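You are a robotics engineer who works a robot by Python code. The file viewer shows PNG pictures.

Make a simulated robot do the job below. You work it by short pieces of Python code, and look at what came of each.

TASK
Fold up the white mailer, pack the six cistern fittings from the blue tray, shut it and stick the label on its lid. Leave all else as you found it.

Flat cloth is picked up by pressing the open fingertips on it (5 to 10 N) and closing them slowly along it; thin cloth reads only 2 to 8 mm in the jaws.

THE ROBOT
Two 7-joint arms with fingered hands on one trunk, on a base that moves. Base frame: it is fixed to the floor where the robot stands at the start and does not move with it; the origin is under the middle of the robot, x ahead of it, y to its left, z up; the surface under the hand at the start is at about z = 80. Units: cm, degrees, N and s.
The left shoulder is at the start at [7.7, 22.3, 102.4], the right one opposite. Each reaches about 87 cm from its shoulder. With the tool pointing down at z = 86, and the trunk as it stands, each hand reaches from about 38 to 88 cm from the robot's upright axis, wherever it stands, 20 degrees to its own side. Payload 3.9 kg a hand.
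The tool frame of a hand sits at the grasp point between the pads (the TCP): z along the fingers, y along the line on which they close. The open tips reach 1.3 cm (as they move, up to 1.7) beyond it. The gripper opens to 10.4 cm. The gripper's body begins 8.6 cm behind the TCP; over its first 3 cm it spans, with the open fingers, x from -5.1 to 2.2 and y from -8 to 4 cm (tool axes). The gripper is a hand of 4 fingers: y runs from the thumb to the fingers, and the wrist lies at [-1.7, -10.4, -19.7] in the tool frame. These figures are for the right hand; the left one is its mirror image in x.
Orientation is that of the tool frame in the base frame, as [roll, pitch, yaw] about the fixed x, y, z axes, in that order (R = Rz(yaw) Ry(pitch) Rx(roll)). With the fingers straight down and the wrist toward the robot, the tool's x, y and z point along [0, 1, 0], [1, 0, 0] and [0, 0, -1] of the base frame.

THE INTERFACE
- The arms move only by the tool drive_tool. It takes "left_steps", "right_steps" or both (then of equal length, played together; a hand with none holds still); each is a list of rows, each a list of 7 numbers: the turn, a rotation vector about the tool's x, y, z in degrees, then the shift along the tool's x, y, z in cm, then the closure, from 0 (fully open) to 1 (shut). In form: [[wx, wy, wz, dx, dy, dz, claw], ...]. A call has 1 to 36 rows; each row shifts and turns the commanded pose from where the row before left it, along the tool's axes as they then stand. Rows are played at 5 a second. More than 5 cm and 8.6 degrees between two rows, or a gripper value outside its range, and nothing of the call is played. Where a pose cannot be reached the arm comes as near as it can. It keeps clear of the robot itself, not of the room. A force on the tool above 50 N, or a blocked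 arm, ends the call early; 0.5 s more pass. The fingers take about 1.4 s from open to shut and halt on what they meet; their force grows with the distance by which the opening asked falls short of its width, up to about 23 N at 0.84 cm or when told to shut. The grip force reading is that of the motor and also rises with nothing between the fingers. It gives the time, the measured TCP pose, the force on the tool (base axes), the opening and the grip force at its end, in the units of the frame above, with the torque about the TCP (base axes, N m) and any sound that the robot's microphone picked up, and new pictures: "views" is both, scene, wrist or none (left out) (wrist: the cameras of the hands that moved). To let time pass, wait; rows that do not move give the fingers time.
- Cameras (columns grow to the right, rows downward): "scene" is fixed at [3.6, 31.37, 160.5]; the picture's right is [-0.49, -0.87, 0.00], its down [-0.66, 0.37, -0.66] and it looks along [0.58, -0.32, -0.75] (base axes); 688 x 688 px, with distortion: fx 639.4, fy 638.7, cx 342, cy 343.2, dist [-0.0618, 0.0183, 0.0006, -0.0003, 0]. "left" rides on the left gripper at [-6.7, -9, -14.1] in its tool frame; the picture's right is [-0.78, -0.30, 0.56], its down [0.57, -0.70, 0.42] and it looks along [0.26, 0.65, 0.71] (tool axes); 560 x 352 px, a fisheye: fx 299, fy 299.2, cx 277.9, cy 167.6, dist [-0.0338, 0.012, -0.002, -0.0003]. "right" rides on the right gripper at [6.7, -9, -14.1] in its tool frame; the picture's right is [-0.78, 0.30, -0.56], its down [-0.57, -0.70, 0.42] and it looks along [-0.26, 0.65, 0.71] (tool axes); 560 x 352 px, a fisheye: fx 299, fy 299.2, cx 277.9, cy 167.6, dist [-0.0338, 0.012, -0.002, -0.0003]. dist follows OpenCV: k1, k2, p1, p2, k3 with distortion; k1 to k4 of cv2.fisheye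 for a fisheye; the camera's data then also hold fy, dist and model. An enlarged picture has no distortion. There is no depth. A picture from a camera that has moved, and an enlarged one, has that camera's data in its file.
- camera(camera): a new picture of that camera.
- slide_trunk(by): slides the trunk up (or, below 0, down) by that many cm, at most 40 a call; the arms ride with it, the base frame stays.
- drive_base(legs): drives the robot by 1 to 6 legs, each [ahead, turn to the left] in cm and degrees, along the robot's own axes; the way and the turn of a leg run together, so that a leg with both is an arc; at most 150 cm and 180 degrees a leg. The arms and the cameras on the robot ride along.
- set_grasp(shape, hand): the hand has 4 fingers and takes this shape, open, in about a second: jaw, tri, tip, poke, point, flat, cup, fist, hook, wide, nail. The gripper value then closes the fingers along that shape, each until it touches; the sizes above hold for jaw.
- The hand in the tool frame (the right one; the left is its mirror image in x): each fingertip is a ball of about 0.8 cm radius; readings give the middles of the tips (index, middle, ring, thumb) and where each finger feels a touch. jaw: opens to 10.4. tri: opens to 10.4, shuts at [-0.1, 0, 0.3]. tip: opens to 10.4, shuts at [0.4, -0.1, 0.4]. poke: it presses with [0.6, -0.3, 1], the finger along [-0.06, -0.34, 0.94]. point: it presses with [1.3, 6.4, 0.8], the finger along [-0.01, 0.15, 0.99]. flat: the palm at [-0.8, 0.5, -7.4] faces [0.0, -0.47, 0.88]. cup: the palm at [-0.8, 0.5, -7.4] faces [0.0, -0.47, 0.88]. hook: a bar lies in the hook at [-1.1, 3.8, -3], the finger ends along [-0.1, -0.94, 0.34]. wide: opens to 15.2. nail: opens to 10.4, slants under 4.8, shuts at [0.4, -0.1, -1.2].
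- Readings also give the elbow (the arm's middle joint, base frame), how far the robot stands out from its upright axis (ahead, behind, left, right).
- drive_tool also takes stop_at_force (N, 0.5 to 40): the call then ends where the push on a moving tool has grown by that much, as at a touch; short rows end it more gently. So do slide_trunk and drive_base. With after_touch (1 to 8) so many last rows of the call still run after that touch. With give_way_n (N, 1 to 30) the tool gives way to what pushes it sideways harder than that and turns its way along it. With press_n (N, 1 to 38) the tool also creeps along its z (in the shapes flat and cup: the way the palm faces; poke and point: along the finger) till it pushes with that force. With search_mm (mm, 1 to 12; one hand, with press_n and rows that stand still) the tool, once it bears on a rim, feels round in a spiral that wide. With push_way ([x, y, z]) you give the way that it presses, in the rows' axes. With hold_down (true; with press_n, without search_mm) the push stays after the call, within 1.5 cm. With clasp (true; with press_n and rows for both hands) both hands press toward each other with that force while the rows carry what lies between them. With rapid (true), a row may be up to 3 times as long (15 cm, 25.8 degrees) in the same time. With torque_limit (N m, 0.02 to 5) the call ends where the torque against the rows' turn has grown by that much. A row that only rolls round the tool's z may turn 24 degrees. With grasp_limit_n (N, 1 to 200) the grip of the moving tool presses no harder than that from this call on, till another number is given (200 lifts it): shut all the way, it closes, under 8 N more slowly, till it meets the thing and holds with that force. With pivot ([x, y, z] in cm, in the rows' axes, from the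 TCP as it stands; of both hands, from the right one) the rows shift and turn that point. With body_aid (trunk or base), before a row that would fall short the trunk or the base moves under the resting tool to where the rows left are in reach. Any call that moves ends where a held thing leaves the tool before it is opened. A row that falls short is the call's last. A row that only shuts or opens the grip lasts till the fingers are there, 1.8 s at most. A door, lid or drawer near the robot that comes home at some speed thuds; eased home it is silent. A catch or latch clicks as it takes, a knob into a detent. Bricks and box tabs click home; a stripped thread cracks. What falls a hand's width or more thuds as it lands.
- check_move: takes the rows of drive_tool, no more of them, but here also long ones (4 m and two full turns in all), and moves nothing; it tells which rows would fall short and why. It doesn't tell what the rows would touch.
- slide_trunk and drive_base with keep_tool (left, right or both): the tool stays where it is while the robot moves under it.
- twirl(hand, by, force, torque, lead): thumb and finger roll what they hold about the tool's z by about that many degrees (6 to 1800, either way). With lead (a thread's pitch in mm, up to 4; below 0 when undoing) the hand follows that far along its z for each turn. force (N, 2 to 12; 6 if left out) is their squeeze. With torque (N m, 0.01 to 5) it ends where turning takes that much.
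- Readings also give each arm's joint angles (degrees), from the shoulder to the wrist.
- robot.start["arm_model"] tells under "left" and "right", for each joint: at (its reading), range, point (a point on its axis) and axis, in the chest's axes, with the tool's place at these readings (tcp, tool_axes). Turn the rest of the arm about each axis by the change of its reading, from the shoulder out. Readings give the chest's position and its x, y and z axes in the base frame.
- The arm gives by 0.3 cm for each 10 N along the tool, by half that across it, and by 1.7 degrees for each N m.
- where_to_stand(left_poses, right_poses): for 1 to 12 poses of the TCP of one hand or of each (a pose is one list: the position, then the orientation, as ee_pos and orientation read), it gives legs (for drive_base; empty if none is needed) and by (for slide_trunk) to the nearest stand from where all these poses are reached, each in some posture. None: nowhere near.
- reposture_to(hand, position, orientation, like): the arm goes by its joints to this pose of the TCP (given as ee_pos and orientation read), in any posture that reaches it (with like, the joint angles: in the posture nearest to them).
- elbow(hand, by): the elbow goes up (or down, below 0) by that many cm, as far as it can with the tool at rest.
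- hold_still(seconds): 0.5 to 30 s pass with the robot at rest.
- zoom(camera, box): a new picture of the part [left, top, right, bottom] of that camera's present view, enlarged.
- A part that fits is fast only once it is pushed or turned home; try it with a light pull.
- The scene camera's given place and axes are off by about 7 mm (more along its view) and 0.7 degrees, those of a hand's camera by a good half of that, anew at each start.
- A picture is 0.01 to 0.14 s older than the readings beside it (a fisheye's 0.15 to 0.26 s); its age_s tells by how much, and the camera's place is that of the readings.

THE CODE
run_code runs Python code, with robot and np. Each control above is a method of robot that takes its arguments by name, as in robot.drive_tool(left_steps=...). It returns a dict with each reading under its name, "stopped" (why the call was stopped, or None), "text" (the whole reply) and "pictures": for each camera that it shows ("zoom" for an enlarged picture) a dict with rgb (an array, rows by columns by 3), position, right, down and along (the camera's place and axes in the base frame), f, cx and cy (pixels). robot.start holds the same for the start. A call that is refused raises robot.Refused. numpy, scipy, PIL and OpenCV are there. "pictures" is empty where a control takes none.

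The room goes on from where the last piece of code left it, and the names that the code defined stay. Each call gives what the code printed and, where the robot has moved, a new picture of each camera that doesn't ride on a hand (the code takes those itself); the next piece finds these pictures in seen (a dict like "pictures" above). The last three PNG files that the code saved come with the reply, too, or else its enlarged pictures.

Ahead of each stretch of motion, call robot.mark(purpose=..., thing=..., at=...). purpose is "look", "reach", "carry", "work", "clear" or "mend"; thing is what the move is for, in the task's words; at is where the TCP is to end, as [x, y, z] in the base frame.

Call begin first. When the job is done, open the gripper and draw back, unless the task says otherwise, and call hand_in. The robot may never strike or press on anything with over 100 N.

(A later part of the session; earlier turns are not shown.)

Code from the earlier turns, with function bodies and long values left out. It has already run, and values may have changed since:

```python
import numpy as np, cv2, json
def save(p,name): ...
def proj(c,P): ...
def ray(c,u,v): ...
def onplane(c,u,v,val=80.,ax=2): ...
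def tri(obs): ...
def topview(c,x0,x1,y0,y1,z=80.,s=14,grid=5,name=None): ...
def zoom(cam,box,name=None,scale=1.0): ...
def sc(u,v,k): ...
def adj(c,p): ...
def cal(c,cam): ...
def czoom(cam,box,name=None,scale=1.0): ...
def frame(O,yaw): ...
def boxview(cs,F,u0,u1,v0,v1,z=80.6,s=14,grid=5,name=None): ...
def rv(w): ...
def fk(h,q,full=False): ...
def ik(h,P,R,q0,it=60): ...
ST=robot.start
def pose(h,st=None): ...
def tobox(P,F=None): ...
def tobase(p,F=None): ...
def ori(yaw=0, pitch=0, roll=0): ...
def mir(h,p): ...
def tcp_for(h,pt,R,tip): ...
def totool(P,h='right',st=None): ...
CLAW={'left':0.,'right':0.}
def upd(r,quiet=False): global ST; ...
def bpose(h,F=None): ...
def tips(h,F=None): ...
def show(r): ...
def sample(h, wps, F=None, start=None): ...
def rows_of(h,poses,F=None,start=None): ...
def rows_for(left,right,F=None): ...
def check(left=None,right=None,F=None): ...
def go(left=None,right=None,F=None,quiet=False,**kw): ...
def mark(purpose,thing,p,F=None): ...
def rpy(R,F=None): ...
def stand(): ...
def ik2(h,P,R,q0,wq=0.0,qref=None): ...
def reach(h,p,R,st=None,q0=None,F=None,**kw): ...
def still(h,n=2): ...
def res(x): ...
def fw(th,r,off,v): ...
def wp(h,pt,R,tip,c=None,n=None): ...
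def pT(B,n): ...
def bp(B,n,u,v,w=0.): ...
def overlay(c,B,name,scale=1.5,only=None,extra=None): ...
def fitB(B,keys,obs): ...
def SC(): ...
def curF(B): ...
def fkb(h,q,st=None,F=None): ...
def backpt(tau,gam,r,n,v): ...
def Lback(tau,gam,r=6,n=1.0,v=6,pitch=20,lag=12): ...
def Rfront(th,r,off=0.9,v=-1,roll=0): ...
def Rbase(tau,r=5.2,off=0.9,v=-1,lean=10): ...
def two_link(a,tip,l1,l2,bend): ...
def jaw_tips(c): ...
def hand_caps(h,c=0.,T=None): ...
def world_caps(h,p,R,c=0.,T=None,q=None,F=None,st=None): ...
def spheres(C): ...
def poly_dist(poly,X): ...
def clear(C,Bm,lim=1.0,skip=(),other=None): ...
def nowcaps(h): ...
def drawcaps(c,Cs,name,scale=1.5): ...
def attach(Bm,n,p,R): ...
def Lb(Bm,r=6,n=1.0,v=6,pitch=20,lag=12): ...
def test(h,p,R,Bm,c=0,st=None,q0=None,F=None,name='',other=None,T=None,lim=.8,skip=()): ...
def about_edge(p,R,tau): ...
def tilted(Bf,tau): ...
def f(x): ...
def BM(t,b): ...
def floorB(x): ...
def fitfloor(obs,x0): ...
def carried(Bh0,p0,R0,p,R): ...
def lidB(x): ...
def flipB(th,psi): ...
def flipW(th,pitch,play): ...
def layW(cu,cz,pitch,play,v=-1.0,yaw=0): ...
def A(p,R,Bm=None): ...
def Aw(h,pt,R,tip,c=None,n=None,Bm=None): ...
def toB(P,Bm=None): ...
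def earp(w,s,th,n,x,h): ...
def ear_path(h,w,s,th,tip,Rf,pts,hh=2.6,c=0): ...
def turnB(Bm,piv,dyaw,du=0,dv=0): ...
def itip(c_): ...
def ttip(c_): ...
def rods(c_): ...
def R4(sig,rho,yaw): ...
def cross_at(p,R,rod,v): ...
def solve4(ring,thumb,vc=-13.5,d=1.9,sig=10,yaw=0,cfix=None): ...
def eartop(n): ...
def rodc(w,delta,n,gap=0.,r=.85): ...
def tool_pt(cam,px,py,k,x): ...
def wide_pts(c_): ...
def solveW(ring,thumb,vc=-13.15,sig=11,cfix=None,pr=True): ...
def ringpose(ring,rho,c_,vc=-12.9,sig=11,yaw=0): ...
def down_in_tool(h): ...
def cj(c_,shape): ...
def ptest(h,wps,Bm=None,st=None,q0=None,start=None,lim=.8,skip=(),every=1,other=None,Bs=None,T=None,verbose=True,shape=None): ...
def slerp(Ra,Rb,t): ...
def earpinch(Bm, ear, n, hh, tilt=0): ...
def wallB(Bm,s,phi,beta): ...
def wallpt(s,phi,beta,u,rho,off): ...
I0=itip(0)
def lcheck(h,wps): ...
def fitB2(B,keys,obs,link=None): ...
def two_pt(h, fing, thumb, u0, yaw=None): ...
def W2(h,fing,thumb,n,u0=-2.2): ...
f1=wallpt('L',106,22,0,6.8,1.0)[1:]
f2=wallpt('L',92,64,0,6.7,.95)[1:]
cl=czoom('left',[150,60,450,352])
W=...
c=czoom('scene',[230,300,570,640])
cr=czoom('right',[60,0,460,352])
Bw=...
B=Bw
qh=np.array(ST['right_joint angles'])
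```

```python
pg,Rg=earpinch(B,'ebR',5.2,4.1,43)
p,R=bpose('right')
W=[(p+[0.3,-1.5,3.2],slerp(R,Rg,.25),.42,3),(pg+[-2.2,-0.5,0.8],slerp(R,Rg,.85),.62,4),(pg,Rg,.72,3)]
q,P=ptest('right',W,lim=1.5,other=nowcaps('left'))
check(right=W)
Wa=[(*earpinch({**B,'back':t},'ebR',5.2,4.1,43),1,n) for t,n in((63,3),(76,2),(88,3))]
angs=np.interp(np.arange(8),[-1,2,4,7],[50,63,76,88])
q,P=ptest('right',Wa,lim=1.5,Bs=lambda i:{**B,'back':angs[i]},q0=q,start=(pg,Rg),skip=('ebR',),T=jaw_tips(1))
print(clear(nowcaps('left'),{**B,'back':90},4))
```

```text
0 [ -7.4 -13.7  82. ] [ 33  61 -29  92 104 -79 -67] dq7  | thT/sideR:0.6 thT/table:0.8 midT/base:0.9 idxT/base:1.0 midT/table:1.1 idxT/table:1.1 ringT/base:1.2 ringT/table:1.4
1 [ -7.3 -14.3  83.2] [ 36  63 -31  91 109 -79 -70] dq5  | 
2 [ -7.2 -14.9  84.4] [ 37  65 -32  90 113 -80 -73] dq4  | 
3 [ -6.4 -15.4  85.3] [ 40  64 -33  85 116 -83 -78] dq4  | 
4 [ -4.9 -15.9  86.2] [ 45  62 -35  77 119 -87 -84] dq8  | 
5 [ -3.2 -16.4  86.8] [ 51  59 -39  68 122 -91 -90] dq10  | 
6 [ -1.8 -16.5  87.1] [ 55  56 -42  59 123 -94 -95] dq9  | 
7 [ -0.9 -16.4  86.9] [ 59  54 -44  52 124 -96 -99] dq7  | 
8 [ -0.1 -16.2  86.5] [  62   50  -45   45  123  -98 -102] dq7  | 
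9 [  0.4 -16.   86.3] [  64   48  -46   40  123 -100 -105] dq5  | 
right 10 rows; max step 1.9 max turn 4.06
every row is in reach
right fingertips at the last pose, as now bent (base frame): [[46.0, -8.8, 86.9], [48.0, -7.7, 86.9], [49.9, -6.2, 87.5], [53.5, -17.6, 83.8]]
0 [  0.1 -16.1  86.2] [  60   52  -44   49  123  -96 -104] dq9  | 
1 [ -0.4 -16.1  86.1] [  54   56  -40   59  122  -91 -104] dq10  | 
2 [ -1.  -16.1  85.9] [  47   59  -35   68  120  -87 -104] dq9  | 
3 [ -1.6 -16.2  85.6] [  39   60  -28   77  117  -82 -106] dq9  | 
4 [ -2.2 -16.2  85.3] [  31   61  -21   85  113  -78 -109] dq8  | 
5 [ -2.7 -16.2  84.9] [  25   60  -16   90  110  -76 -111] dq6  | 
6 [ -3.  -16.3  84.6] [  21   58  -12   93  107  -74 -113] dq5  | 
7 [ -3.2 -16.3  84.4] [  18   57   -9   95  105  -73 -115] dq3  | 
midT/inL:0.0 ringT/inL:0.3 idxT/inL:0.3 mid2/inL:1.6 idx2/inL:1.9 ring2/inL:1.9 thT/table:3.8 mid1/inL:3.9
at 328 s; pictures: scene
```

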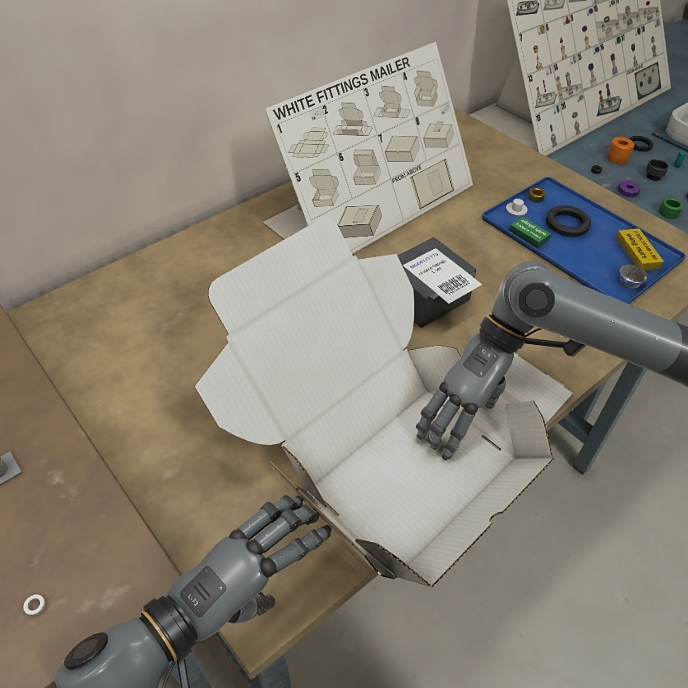

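```python
Wo=[(w[0]+[0,0,.55],)+tuple(w[1:]) for w in W]
mark('reach','white mailer: right back ear',pg)
r=go(right=Wo)
print(bpose('right')[0]-pg)
c=czoom('scene',[330,270,600,540]); overlay(c,B,'z.png',1.4)
cr=czoom('right',[130,60,430,352]); overlay(cr,B,'r.png',1.3)
Rn,tn=pT(B,'ebR'); print(np.round((tips('right')-tn)@Rn,2))
```

```text
t 330.5 stopped: None
  left jaw tcp [-10.59  21.01  89.03] F [ 0.2  0.8 -0.7] w 10.3 gf 0.1 q [  69   65 -103   85   21   62   48]
  right wide tcp [  0.38 -16.16  86.04] F [ 0.5  0.8 -0.5] w 4.26 gf 0.0 q [  58   41  -23   40  103 -107 -102]
  * right joints allow a turn about the tool's z of [270.0, -10.0]
[ 0.00897231 -0.12764886 -0.26620166]
[[ 11.51 -18.13   2.47]
 [ 12.81 -16.48   2.58]
 [ 14.48 -15.29   2.81]
 [ 12.08 -17.43  -3.12]]
at 330 s; pictures: scene, z.png, r.png
```

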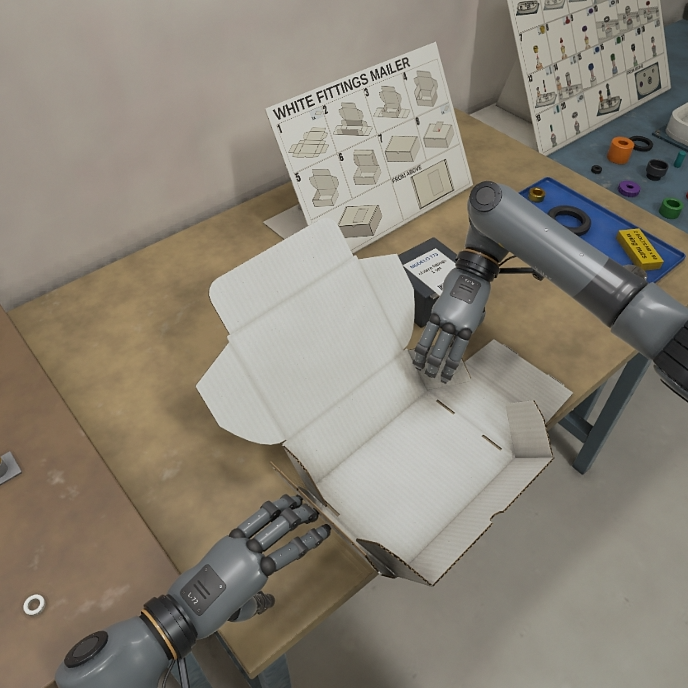

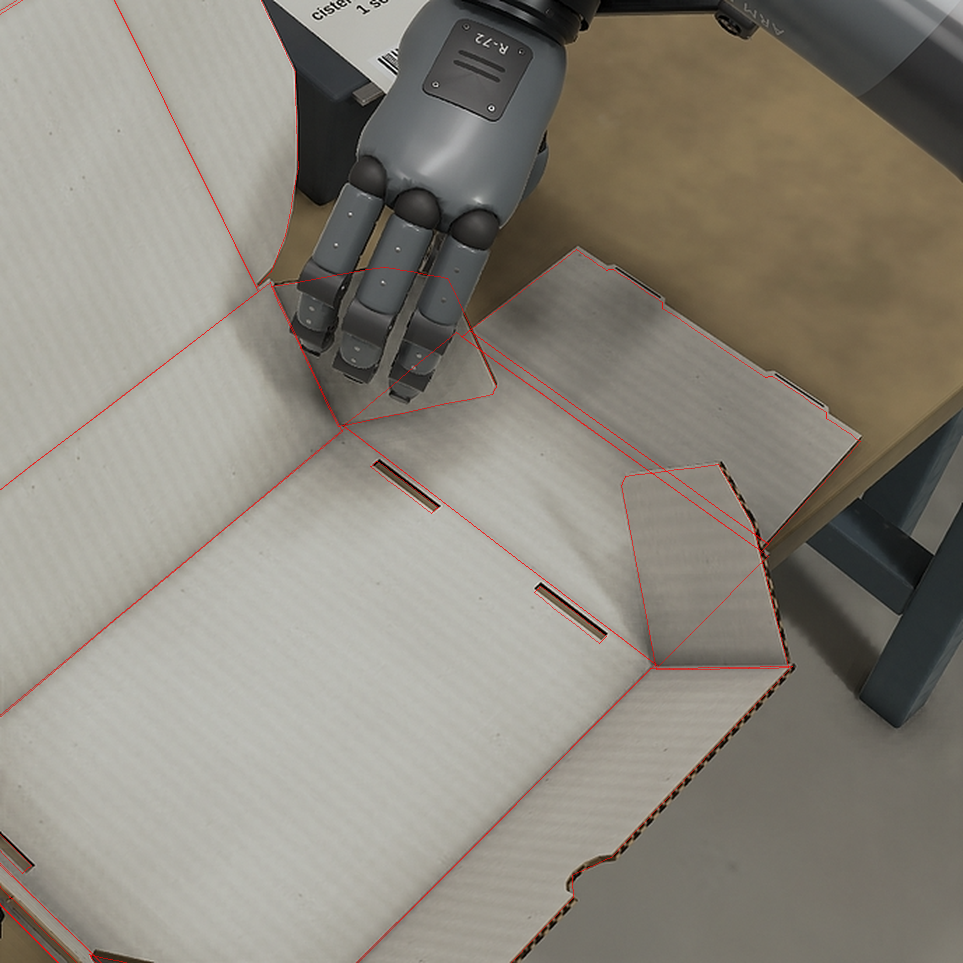

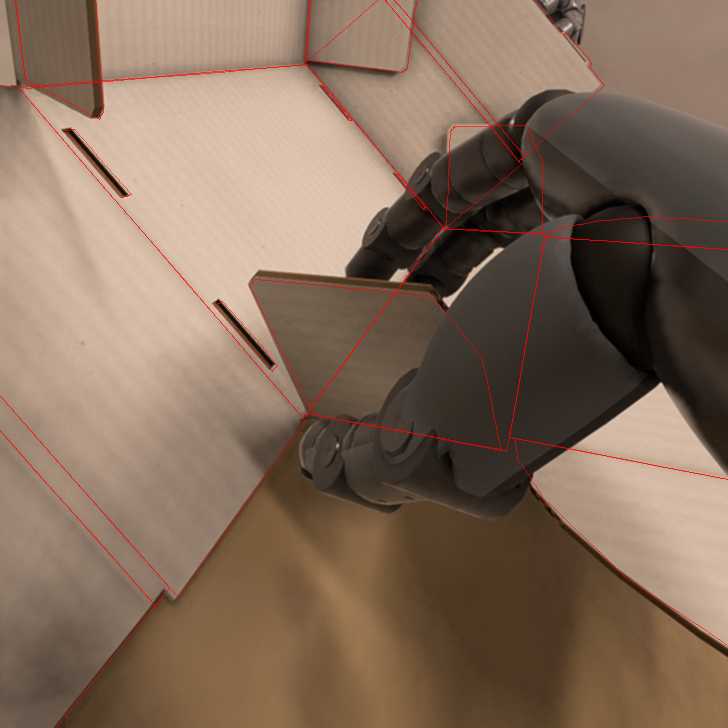

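```python
def rel_to(Bm,n,p,R):
    Rn,t=pT(Bm,n); return Rn.T@(p-t),Rn.T@R
pg2=pg+Rg[:,1]*0.25
mark('work','white mailer: stand the back wall up',Wa[-1][0])
r=go(right=[(pg2,Rg,.9,2),(pg2,Rg,1,1),(pg2,Rg,1,2)])
pr,Rr=rel_to(B,'ebR',*bpose('right'))
Wa=[(*attach({**B,'back':t},'ebR',pr,Rr),1,n) for t,n in((62,3),(76,3),(88,3))]
if ST['right_finger_force']>10:
    r=go(right=Wa)
    B['back']=88.;B['ebL']=85.
c=czoom('scene',[200,230,600,630]); overlay(c,B,'z.png',1.6)
cr=czoom('right',[130,0,430,252]); overlay(cr,B,'r.png',1.3)
```

```text
t 333.5 stopped: None
  left jaw tcp [-10.57  21.    89.01] F [0.3 0.  0.1] w 10.3 gf 0.1 q [  69   65 -103   85   21   62   48]
  right wide tcp [  0.23 -15.92  86.27] F [0.5 0.1 0. ] w 0.02 gf 23.7 q [  55   43  -22   46  104 -105  -99]
  * left_mean force [-0.15, 0.01, 0.02]
  * right_mean force [-0.2, 0.38, 0.21]
  * right_touch [[0.79, 0.24, 0.32], [-1.15, 0.04, 0.3], [-2.82, -0.19, 0.01], [0.01, -0.21, 0.4]]
  * right joints allow a turn about the tool's z of [260.0, -10.0]
t 335.5 stopped: None
  left jaw tcp [-10.61  21.01  89.03] F [ 0.5 -0.6  0.4] w 10.3 gf 0.0 q [  69   65 -103   85   21   62   47]
  right wide tcp [ -3.3  -16.12  84.49] F [-0.6  0.7  0.9] w 0.02 gf 23.4 q [  17   54   -6   96  103  -74 -114]
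  * right_touch [[0.83, 0.2, 0.32], [-1.1, -0.02, 0.34], [-2.92, -0.2, 0.03], [-0.03, -0.2, 0.34]]
  * right joints allow a turn about the tool's z of [80.0, -210.0]
at 336 s; pictures: scene, z.png, r.png
```

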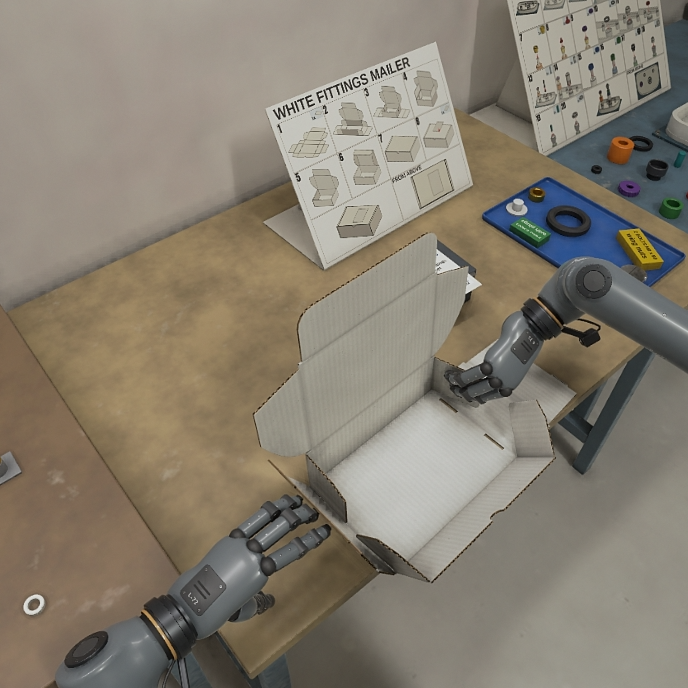

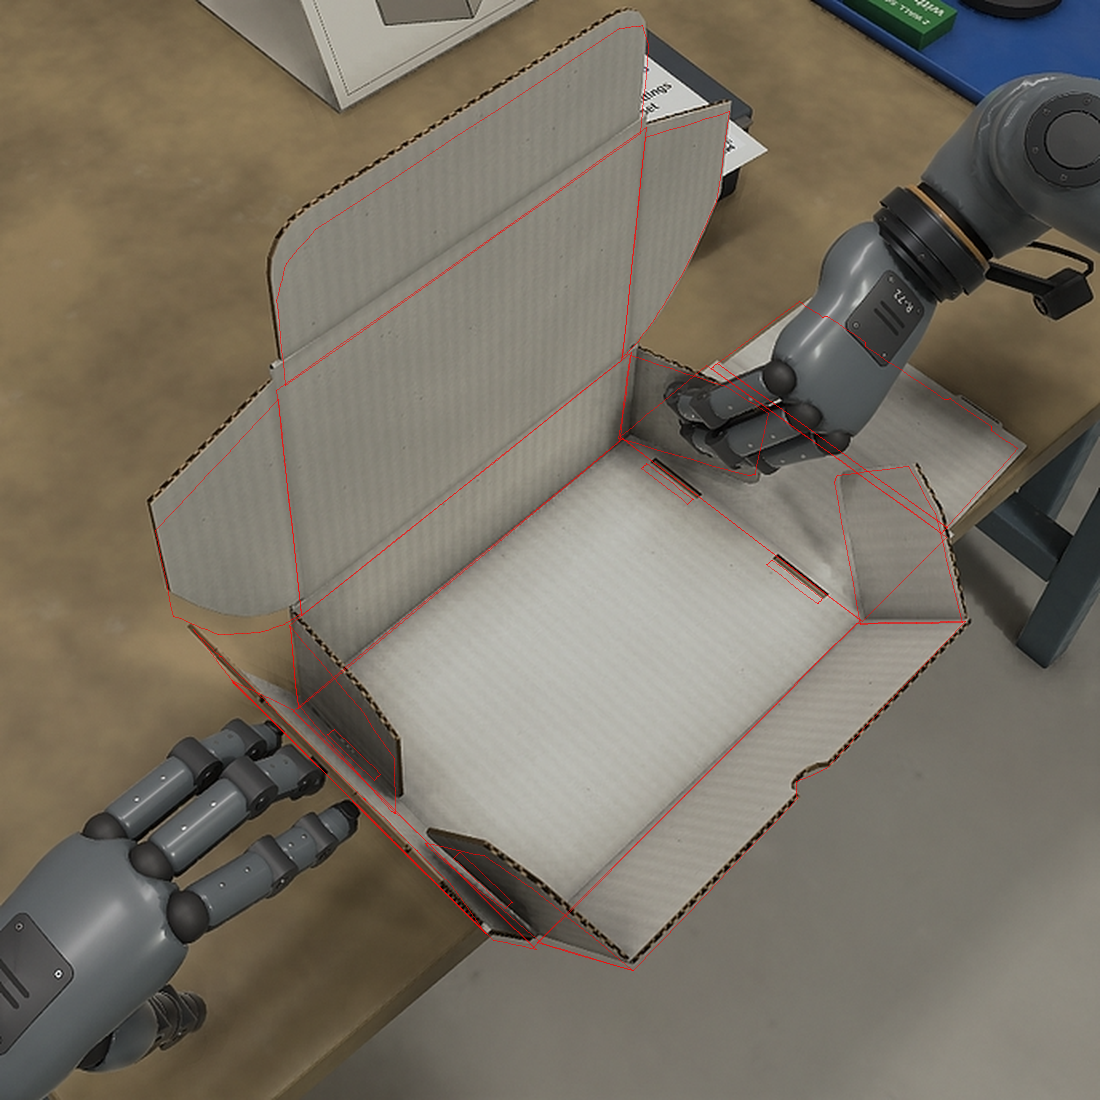

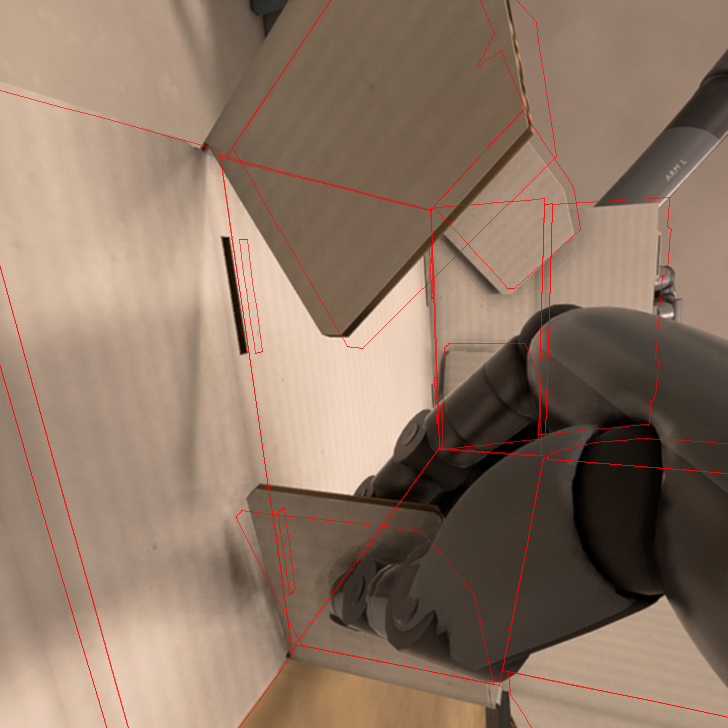

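```python
obs=[(c,1.6,'dustL',29.6,18.6,149,501),(c,1.6,'dustR',29.6,-18.6,730,102),(c,1.6,'back',16.2,12.5,294,608),(c,1.6,'back',16.2,-12.5,638,347),(c,1.6,'ebL',14.4,20.45,400,738),(c,1.6,'ebL',8.9,20.45,402,795),(c,1.6,'front',-16.28,12.5,632,962),(c,1.6,'front',-16.28,-12.5,970,622),(c,1.6,'sideL',-8.55,12.8,536,938),(c,1.6,'inR',-7.75,-28.93,1026,444),(c,1.6,'inL',7.75,28.93,190,625),(c,1.6,'efL',-8.9,20.45,428,832),(c,1.6,'efR',-14.5,-20.45,919,463),
     (cr,1.3,'base',-6.22,-12.2,226,237),(cr,1.3,'base',-2.8,-12.2,245,353),(cr,1.3,'sideR',8.55,-12.8,289,656),(cr,1.3,'sideR',-8.55,-12.8,205,147),(cr,1.3,'base',-8.42,12.6,431,208),(cr,1.3,'ebR',8.9,-20.45,254,491)]
Bw=fitB2(B,['u','v','yaw','z','roll','pitch','sideL','front','back','lid','efL','ebL','efR','ebR'],obs)
overlay(c,Bw,'z.png',1.6)
```

```text
{'u': -7.95, 'v': -2.36, 'yaw': 3.18, 'z': -0.01, 'roll': 0.43, 'pitch': -0.72, 'sideL': 61.6, 'front': 51.54, 'back': 85.06, 'lid': -1.15, 'efL': 74.02, 'ebL': 86.79, 'efR': 61.56, 'ebR': 72.86} res [1.9 1.1 1.1 1.5 0.8 1.2 1.6 0.9 1.6 4.  2.7 0.6 1.3 3.4 2.2 3.8 1.  4.5
 1.1]
at 336 s; pictures: z.png
```

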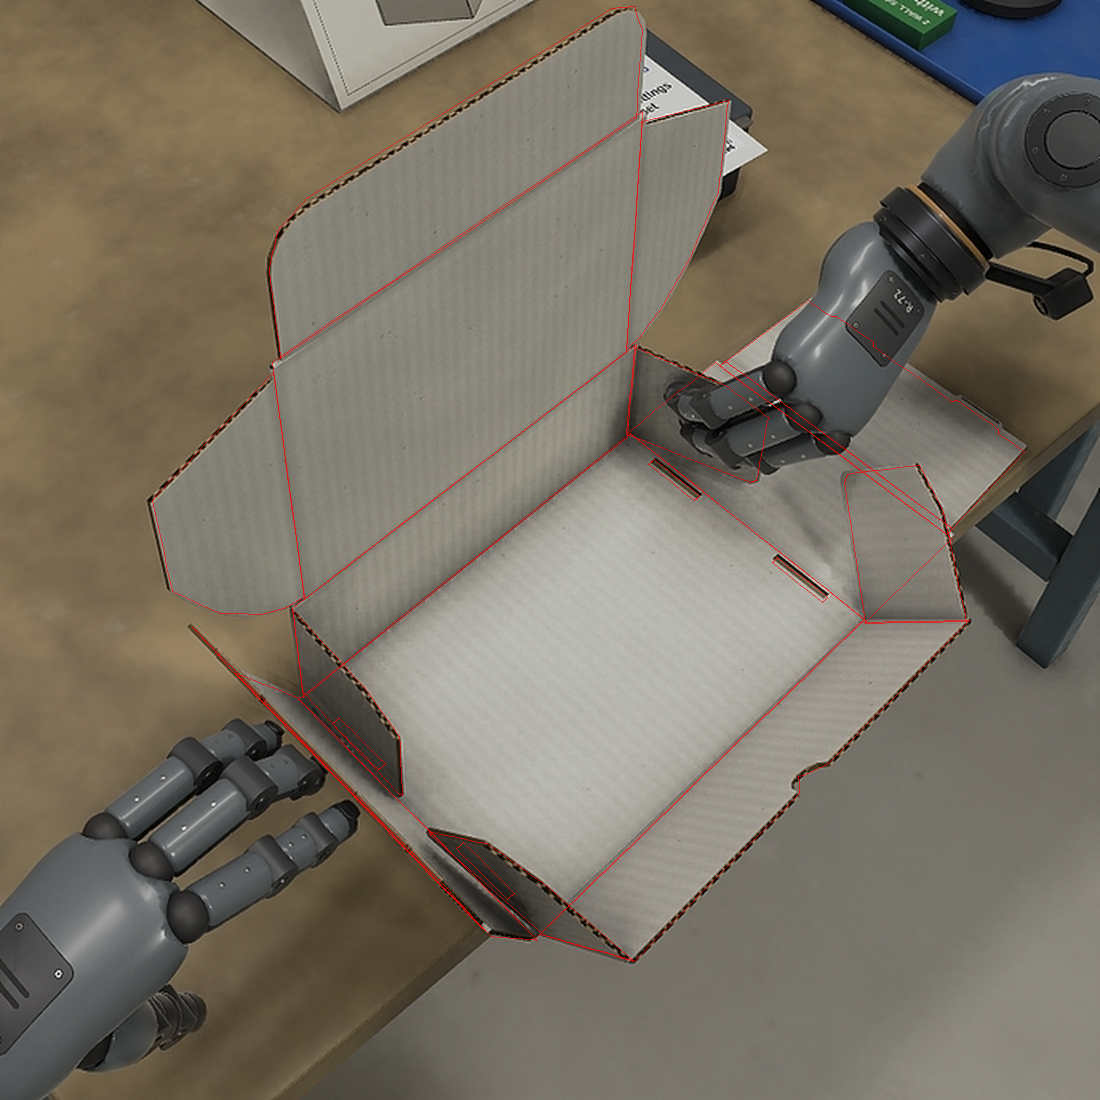

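```python
B={**Bw,'z':0,'roll':0,'pitch':0,'back':86.}
pr,Rr=rel_to(B,'ebR',*bpose('right'))
pp,RR=attach({**B,'back':89},'ebR',pr,Rr)
WRr=[(pp+[0,0,-.12],RR,1,3),(None,None,1,12)]
f1=wallpt('L',93,42,0,6.3,.95)[1:]; f2=wallpt('L',93,62,0,6.3,.95)[1:]
WL=[Aw('left',wallpt('L',76,17,-1.6,6.2,.95),ori(-90,47,0),I0,0,4),Aw('left',wallpt('L',92,26,-1.2,6.3,.95),ori(-90,46,0),I0,0,4),
    W2('left',f1,(15.3,85.8),3,-1.2),W2('left',f2,(13.85,85.4),4,-1.2)]
check(left=WL,right=WRr)
mark('work','white mailer: fold the left inner wall over',WL[-1][0])
r=go(left=WL,right=WRr)
r=upd(robot.hold_still(seconds=0.5))
B['back']=89.
Bw=wallB({**B,'efL':105},'L',93,62)
c=czoom('scene',[230,350,520,640]); overlay(c,Bw,'z.png',1.4)
cl=czoom('left',[150,60,450,352]); overlay(cl,Bw,'l.png',1.3)
cr=czoom('right',[250,30,430,190]); overlay(cr,Bw,'r.png',1.3)
print(np.round(toB(tips('left')),2))
```

```text
[ 8.4 93.6] [15.3 85.8] c 0.15 pitch 50
[ 6.8 92. ] [13.8 85.4] c 0.23 pitch 44
left 15 rows; max step 1.35 max turn 1.9
right 15 rows; max step 0.19 max turn 1.36
every row is in reach
left fingertips at the last pose, as now bent (base frame): [[36.7, 4.9, 92.7], [39.0, 5.2, 92.9], [41.3, 5.9, 93.2], [35.9, 13.5, 84.8]]
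right fingertips at the last pose, as now bent (base frame): [[45.8, -13.2, 83.3], [46.9, -12.5, 84.5], [47.8, -11.9, 86.1], [47.0, -14.1, 83.9]]
t 339.0 stopped: None
  left jaw tcp [-8.63  8.14 88.99] F [-0.6  1.3  1.3] w 5.15 gf 3.6 q [  73   51 -101   84   22   47   50]
  right wide tcp [ -3.51 -16.3   84.22] F [ 0.6 -1.6  1.3] w 0.02 gf 23.5 q [  14   54   -5   98  102  -72 -116]
  * left_touch [[-1.44, 3.52, 1.14], [1.62, 3.79, 1.2], None, [-0.05, -2.41, 0.71]]
  * right_touch [[0.85, 0.39, 0.31], [-0.99, -0.07, 0.13], [-2.82, -0.37, -0.06], [0.01, -0.24, 0.43]]
  * left joints allow a turn about the tool's z of [360.0, -200.0]
  * right joints allow a turn about the tool's z of [80.0, -220.0]
t 339.5 stopped: None
  left jaw tcp [-8.63  8.09 89.04] F [-0.2  1.   3.4] w 4.91 gf 0.8 q [  73   51 -101   85   22   47   49]
  right wide tcp [ -3.51 -16.3   84.22] F [ 0.1 -2.   2.9] w 0.02 gf 23.3 q [  14   54   -5   98  102  -72 -116]
  * left_mean force [-0.51, 1.68, 3.67]
  * left_touch [None, [1.52, 3.47, 1.32], None, [0.0, -2.52, 0.78]]
  * right_mean force [0.4, -2.32, 2.4]
  * right_touch [[0.91, 0.4, 0.31], [-0.95, -0.09, 0.19], [-2.76, -0.46, -0.05], [0.02, -0.12, 0.41]]
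[[-1.080e+00  7.900e+00  9.099e+01]
 [ 1.010e+00  7.620e+00  9.122e+01]
 [ 3.140e+00  8.310e+00  9.102e+01]
 [-4.000e-02  1.245e+01  8.684e+01]]
at 339 s; pictures: scene, z.png, l.png, r.png
```

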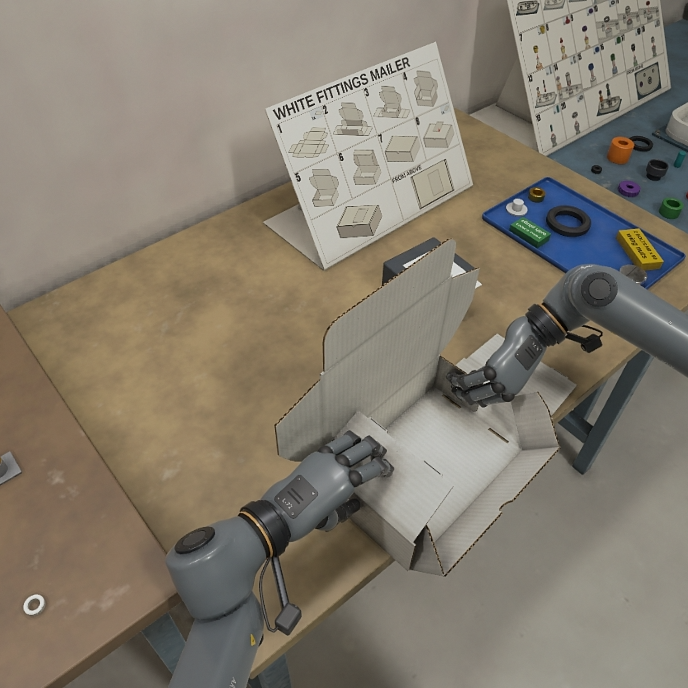

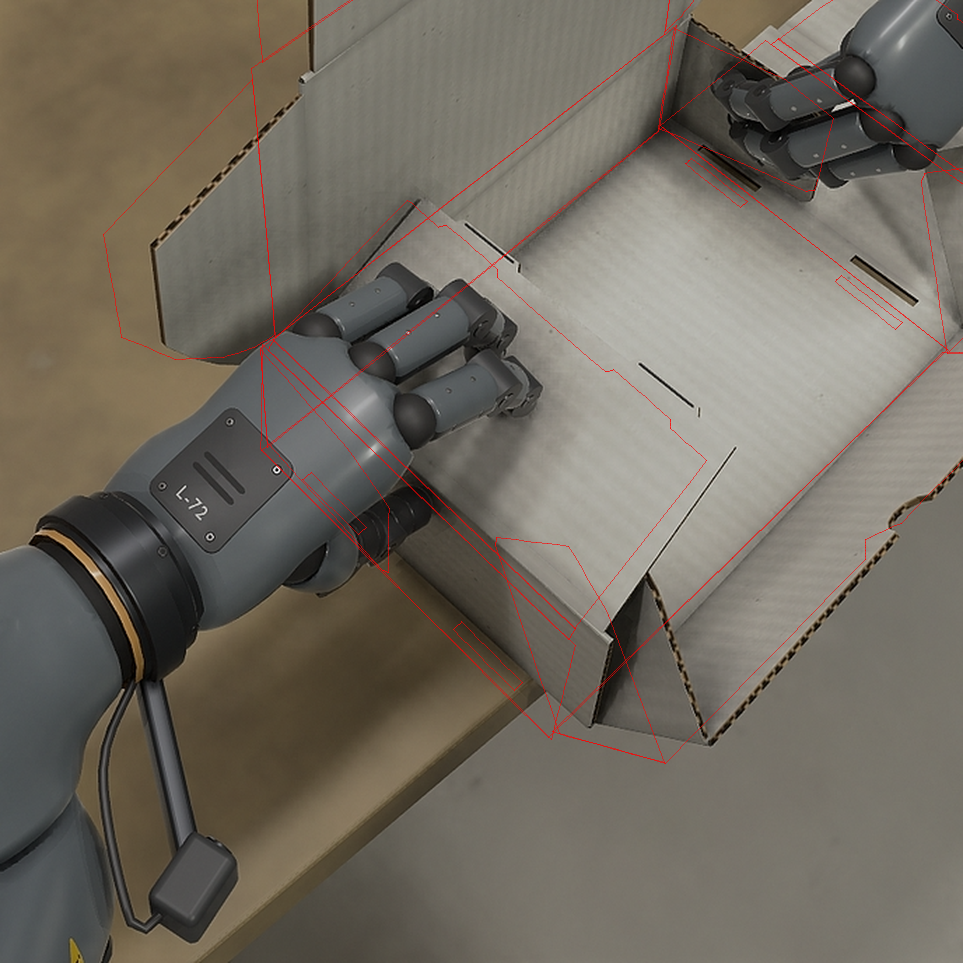

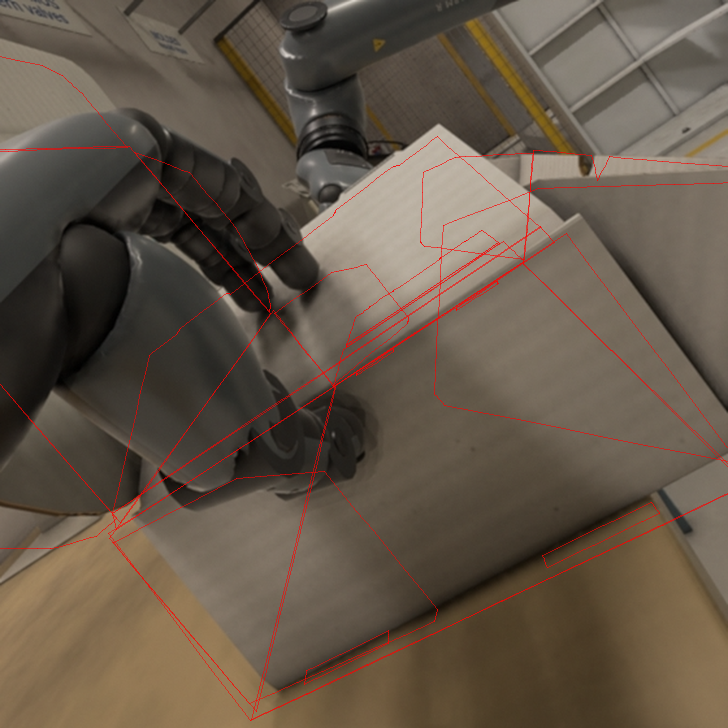

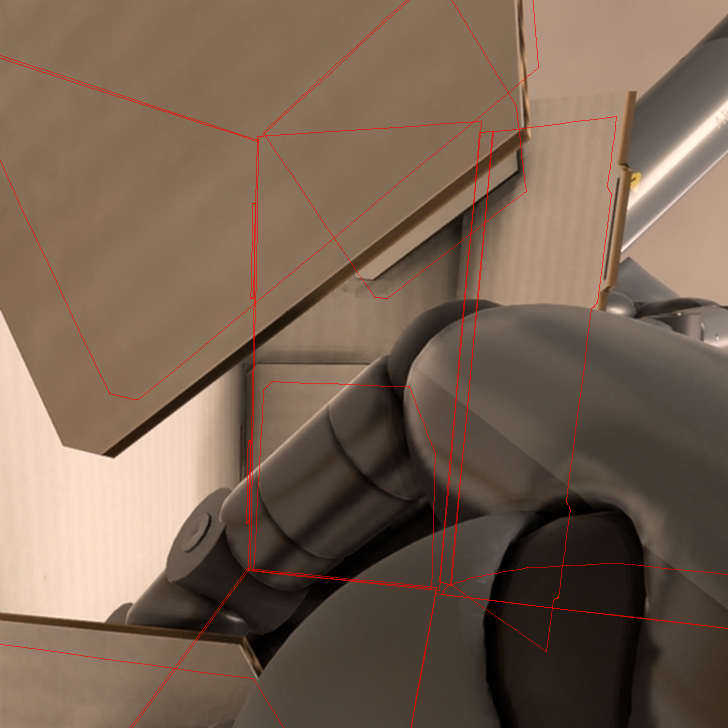

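```python
obs=[(c,1.4,'dustL',29.6,18.6,151,246),(c,1.4,'lid',32.7,11.72,301,77),(c,1.4,'back',16.2,-12.5,692,20),(c,1.4,'inL',7.75,28.93,420,199),(c,1.4,'inL',-7.75,28.93,736,447),(c,1.4,'sideL',-8.55,20.7,613,641),(c,1.4,'sideL',-8.55,12.8,592,727),(c,1.4,'front',-16.28,12.5,711,744),(c,1.4,'base',-6.22,-12.2,917,303),(c,1.4,'base',6.22,-12.2,700,148),
(cl,1.3,'inL',-7.75,28.93,438,124),(cl,1.3,'sideL',-8.55,20.7,578,214),(cl,1.3,'sideL',8.55,12.8,275,690),(cr,1.3,'efL',-14.5,20.45,519,175),(cr,1.3,'efL',-8.9,20.45,373,279),(cr,1.3,'inL',-7.75,28.93,633,92),(cr,1.3,'efR',-14.5,-20.45,527,135),(cr,1.3,'efR',-8.8,-20.1,63,445)]
Bw=fitB2({**Bw,'betaL':62},['u','v','yaw','roll','pitch','sideL','betaL','front','back','lid','efL','efR'],obs)
overlay(c,Bw,'z.png',1.4)
cz=czoom('scene',[380,490,460,580],'z2.png',1.2)
for n,u,v in(('efL',-14.5,20.45),('efL',-15.7,17.95),('inL',-8.18,21.25),('sideL',-8.55,20.7)): print(n,np.round(toB(bp(Bw,n,u,v),Bw),2))
print(np.round(toB(tips('left'),Bw),2),CLAW)
```

```text
{'u': -8.22, 'v': -3.52, 'yaw': 5.34, 'roll': 0.1, 'pitch': -0.0, 'sideL': 90.26, 'betaL': 62.57, 'front': 53.7, 'back': 91.53, 'lid': -2.76, 'efL': 109.58, 'efR': 62.48} res [1.6 2.4 0.7 4.2 1.9 0.2 1.4 2.2 2.5 1.  1.3 4.3 2.1 2.7 5.4 2.5 1.5 2.2]
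efL [-5.98  9.82 89.48]
efL [-8.59 10.66 89.06]
inL [-8.18 12.46 88.52]
sideL [-8.55 12.75 88.05]
[[-0.41  9.06 90.99]
 [ 1.67  8.71 91.22]
 [ 3.83  9.32 91.02]
 [ 0.8  13.58 86.84]] {'left': 0.2262, 'right': 1.0}
at 339 s; pictures: z.png, z2.png
```

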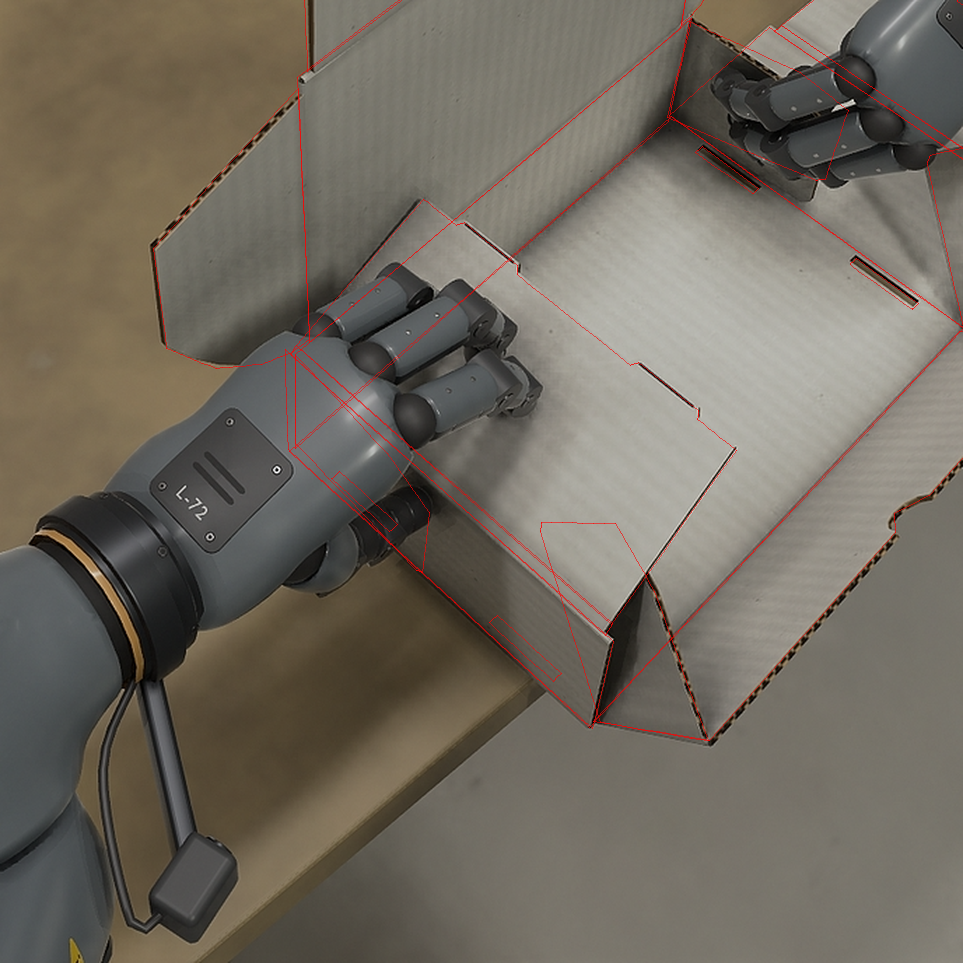

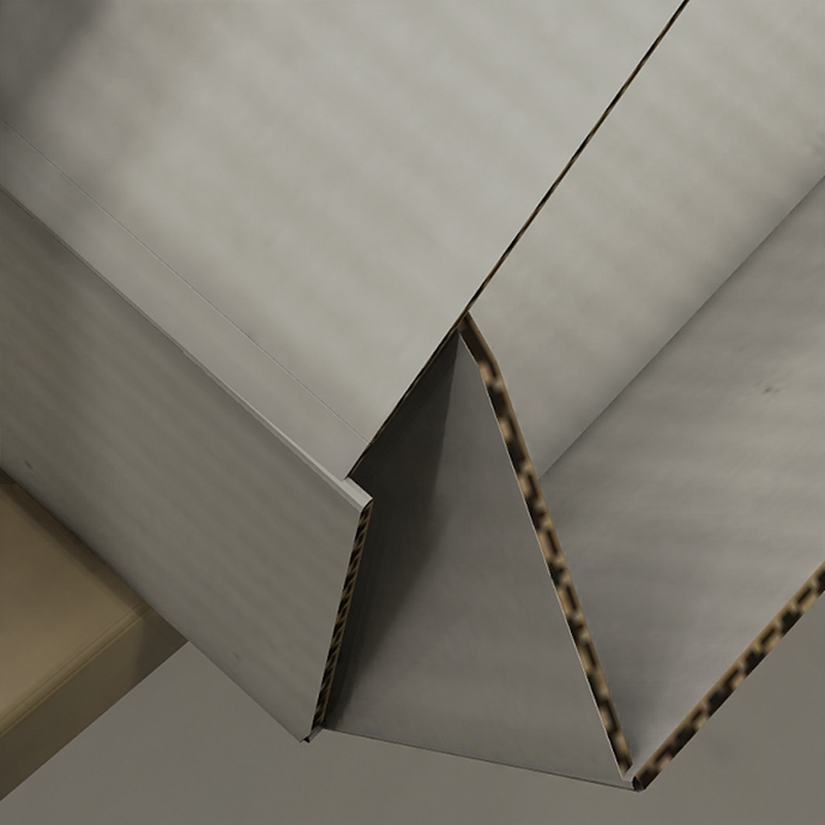

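```python
B={**Bw,'roll':0,'pitch':0}
pr,Rr=rel_to(B,'ebR',*bpose('right')); print(np.round(pr,2),np.round(Rr,2))
B['ebR']+=np.degrees(np.arctan2(pr[2]-.25,-pr[1]-12.5)); print(B['ebR']); pr,Rr=rel_to(B,'ebR',*bpose('right'))
p1,R1=attach({**B,'back':81},'ebR',pr,Rr)
pg,Rg=earpinch(B,'efR',4.8,4.3,15); pg=pg+Rg[:,1]*.25
W0=[(p1,R1,1,3),(p1,R1,.68,1),(p1,R1,.68,1)]
W=[((p1+pg)/2+[1.5,-.6,1.6],slerp(R1,Rg,.5),.66,5),(pg,Rg,.72,5)]
q,P=ptest('right',W,Bm={**B,'back':78},lim=1.5,start=(p1,R1))
Wa=[(*earpinch({**B,'front':t},'efR',4.8,4.3,15),1,n) for t,n in((65,3),(77,3),(89,3))]
angs=np.interp(np.arange(9),[-1,2,5,8],[54,65,77,89])
q,P=ptest('right',Wa,lim=1.5,Bs=lambda i:{**B,'back':78,'front':angs[i]},q0=q,start=(pg,Rg),skip=('efR',),T=jaw_tips(1))
```

```text
[ 12.64 -17.29   0.79] [[-0.68  0.01 -0.73]
 [-0.73 -0.1   0.67]
 [-0.07  0.99  0.07]]
79.25030593214942
0 [ -3.2 -16.5  85.4] [  22   57  -11   92  106  -77 -106] dq11  | thT/ebR:0.1 idxT/ebR:0.4 midT/ebR:0.7 ringT/ebR:0.8 idx2/ebR:1.0 th2/ebR:1.2 mid2/ebR:1.3 ring2/ebR:1.5
1 [ -3.9 -16.9  85.9] [  19   59   -9   96  107  -74 -101] dq5  | thT/ebR:0.9 idxT/ebR:1.0 ringT/ebR:1.0 midT/ebR:1.1
2 [ -4.9 -17.3  86.5] [ 16  60  -6  99 106 -72 -95] dq6  | ringT/ebR:1.3
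3 [ -5.9 -17.7  87. ] [ 11  60  -2 103 105 -70 -89] dq6  | 
4 [ -7.  -18.   87.2] [  7  60   1 107 103 -68 -83] dq6  | 
5 [ -8.4 -18.2  87.1] [  2  59   4 112 101 -65 -77] dq6  | 
6 [-10.1 -18.4  86.9] [ -4  59   7 117  98 -62 -71] dq6  | thT/efR:0.6 th2/efR:1.3
7 [-11.9 -18.5  86.6] [ -9  58  10 121  95 -60 -65] dq6  | thT/efR:0.9 th2/efR:1.5
8 [-13.4 -18.6  86.3] [-14  57  12 125  93 -58 -60] dq5  | thT/efR:1.4
9 [-14.3 -18.6  86.2] [-17  56  13 127  91 -57 -57] dq3  | 
0 [-14.  -18.7  86.1] [-14  58  12 126  91 -58 -55] dq2  | 
1 [-13.6 -18.7  86. ] [-11  60   9 123  93 -60 -51] dq4  | 
2 [-13.2 -18.8  85.8] [ -7  63   6 120  95 -62 -49] dq4  | 
3 [-12.8 -18.7  85.7] [ -3  65   3 117  97 -64 -46] dq4  | 
4 [-12.4 -18.7  85.5] [  2  67  -1 114  99 -66 -44] dq4  | 
5 [-12.1 -18.7  85.3] [  6  68  -5 111 101 -68 -43] dq5  | 
6 [-11.7 -18.6  85. ] [ 12  69 -10 107 103 -71 -41] dq5  | ring2/ebR:1.4 ring1/ebR:1.5
7 [-11.3 -18.6  84.7] [ 18  69 -15 103 105 -74 -39] dq6  | ring1/ebR:0.5 ring2/ebR:0.6 ringT/ebR:1.3
8 [-11.1 -18.6  84.5] [ 21  70 -19 100 107 -75 -39] dq4  | ring1/ebR:-0.1 ring2/ebR:0.0 ringT/ebR:0.9
at 339 s; pictures: none, as the robot has not moved
```

```python
pg,Rg=earpinch(B,'efR',4.6,4.3,6); pg=pg+Rg[:,1]*.25
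mark('clear','white mailer: right back ear',p1)
r=go(right=[(p1,R1,1,4),(p1,R1,.66,1),(p1,R1,.66,2)])
c0=czoom('scene',[230,230,600,600]); overlay(c0,{**B,'back':79},'z0.png',1.2)
print(ST['right_grip_width'])
if ST['right_grip_width']>3:
    W=[((p1+pg)/2+[1.5,-1.0,1.6],slerp(R1,Rg,.5),.64,5),(pg+[2,-.3,.4],slerp(R1,Rg,.88),.66,3),(pg,Rg,.72,3)]
    mark('reach','white mailer: right front ear',pg)
    r=go(right=W)
c=czoom('scene',[230,300,600,670]); overlay(c,{**B,'back':78},'z.png',1.5)
cr=czoom('right',[130,60,430,352]); overlay(cr,{**B,'back':78},'r.png',1.3)
Rn,tn=pT(B,'efR'); print(np.round((tips('right')-tn)@Rn,2))
```

```text
t 340.6 stopped: stopped in row 4 (left hand): the held thing left the tool; the commanded pose is now the measured one
  left jaw tcp [-8.56  8.34 88.99] F [-0.1  1.8  1.1] w 8.02 gf 0.1 q [  73   51 -101   84   22   47   49]
  right wide tcp [ -3.06 -16.24  84.46] F [-0.5 -0.8  0.8] w 0.02 gf 23.0 q [  19   54   -8   94  103  -77 -112]
  * left_touch [None, [1.6, 4.94, 1.35], None, None]
  * right_touch [[0.78, 0.27, 0.31], [-0.95, 0.05, 0.2], [-2.8, -0.4, -0.06], [0.0, -0.25, 0.4]]
  * right joints allow a turn about the tool's z of [140.0, -200.0]
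  * stopped in row 4 (left hand) the held thing left the tool; the commanded pose is now the measured one
0.02
[[ -4.37 -22.88   5.37]
 [ -4.61 -24.3    6.42]
 [ -4.78 -25.96   7.5 ]
 [ -4.18 -24.37   4.71]]
at 341 s; pictures: scene, z0.png, z.png, r.png
```

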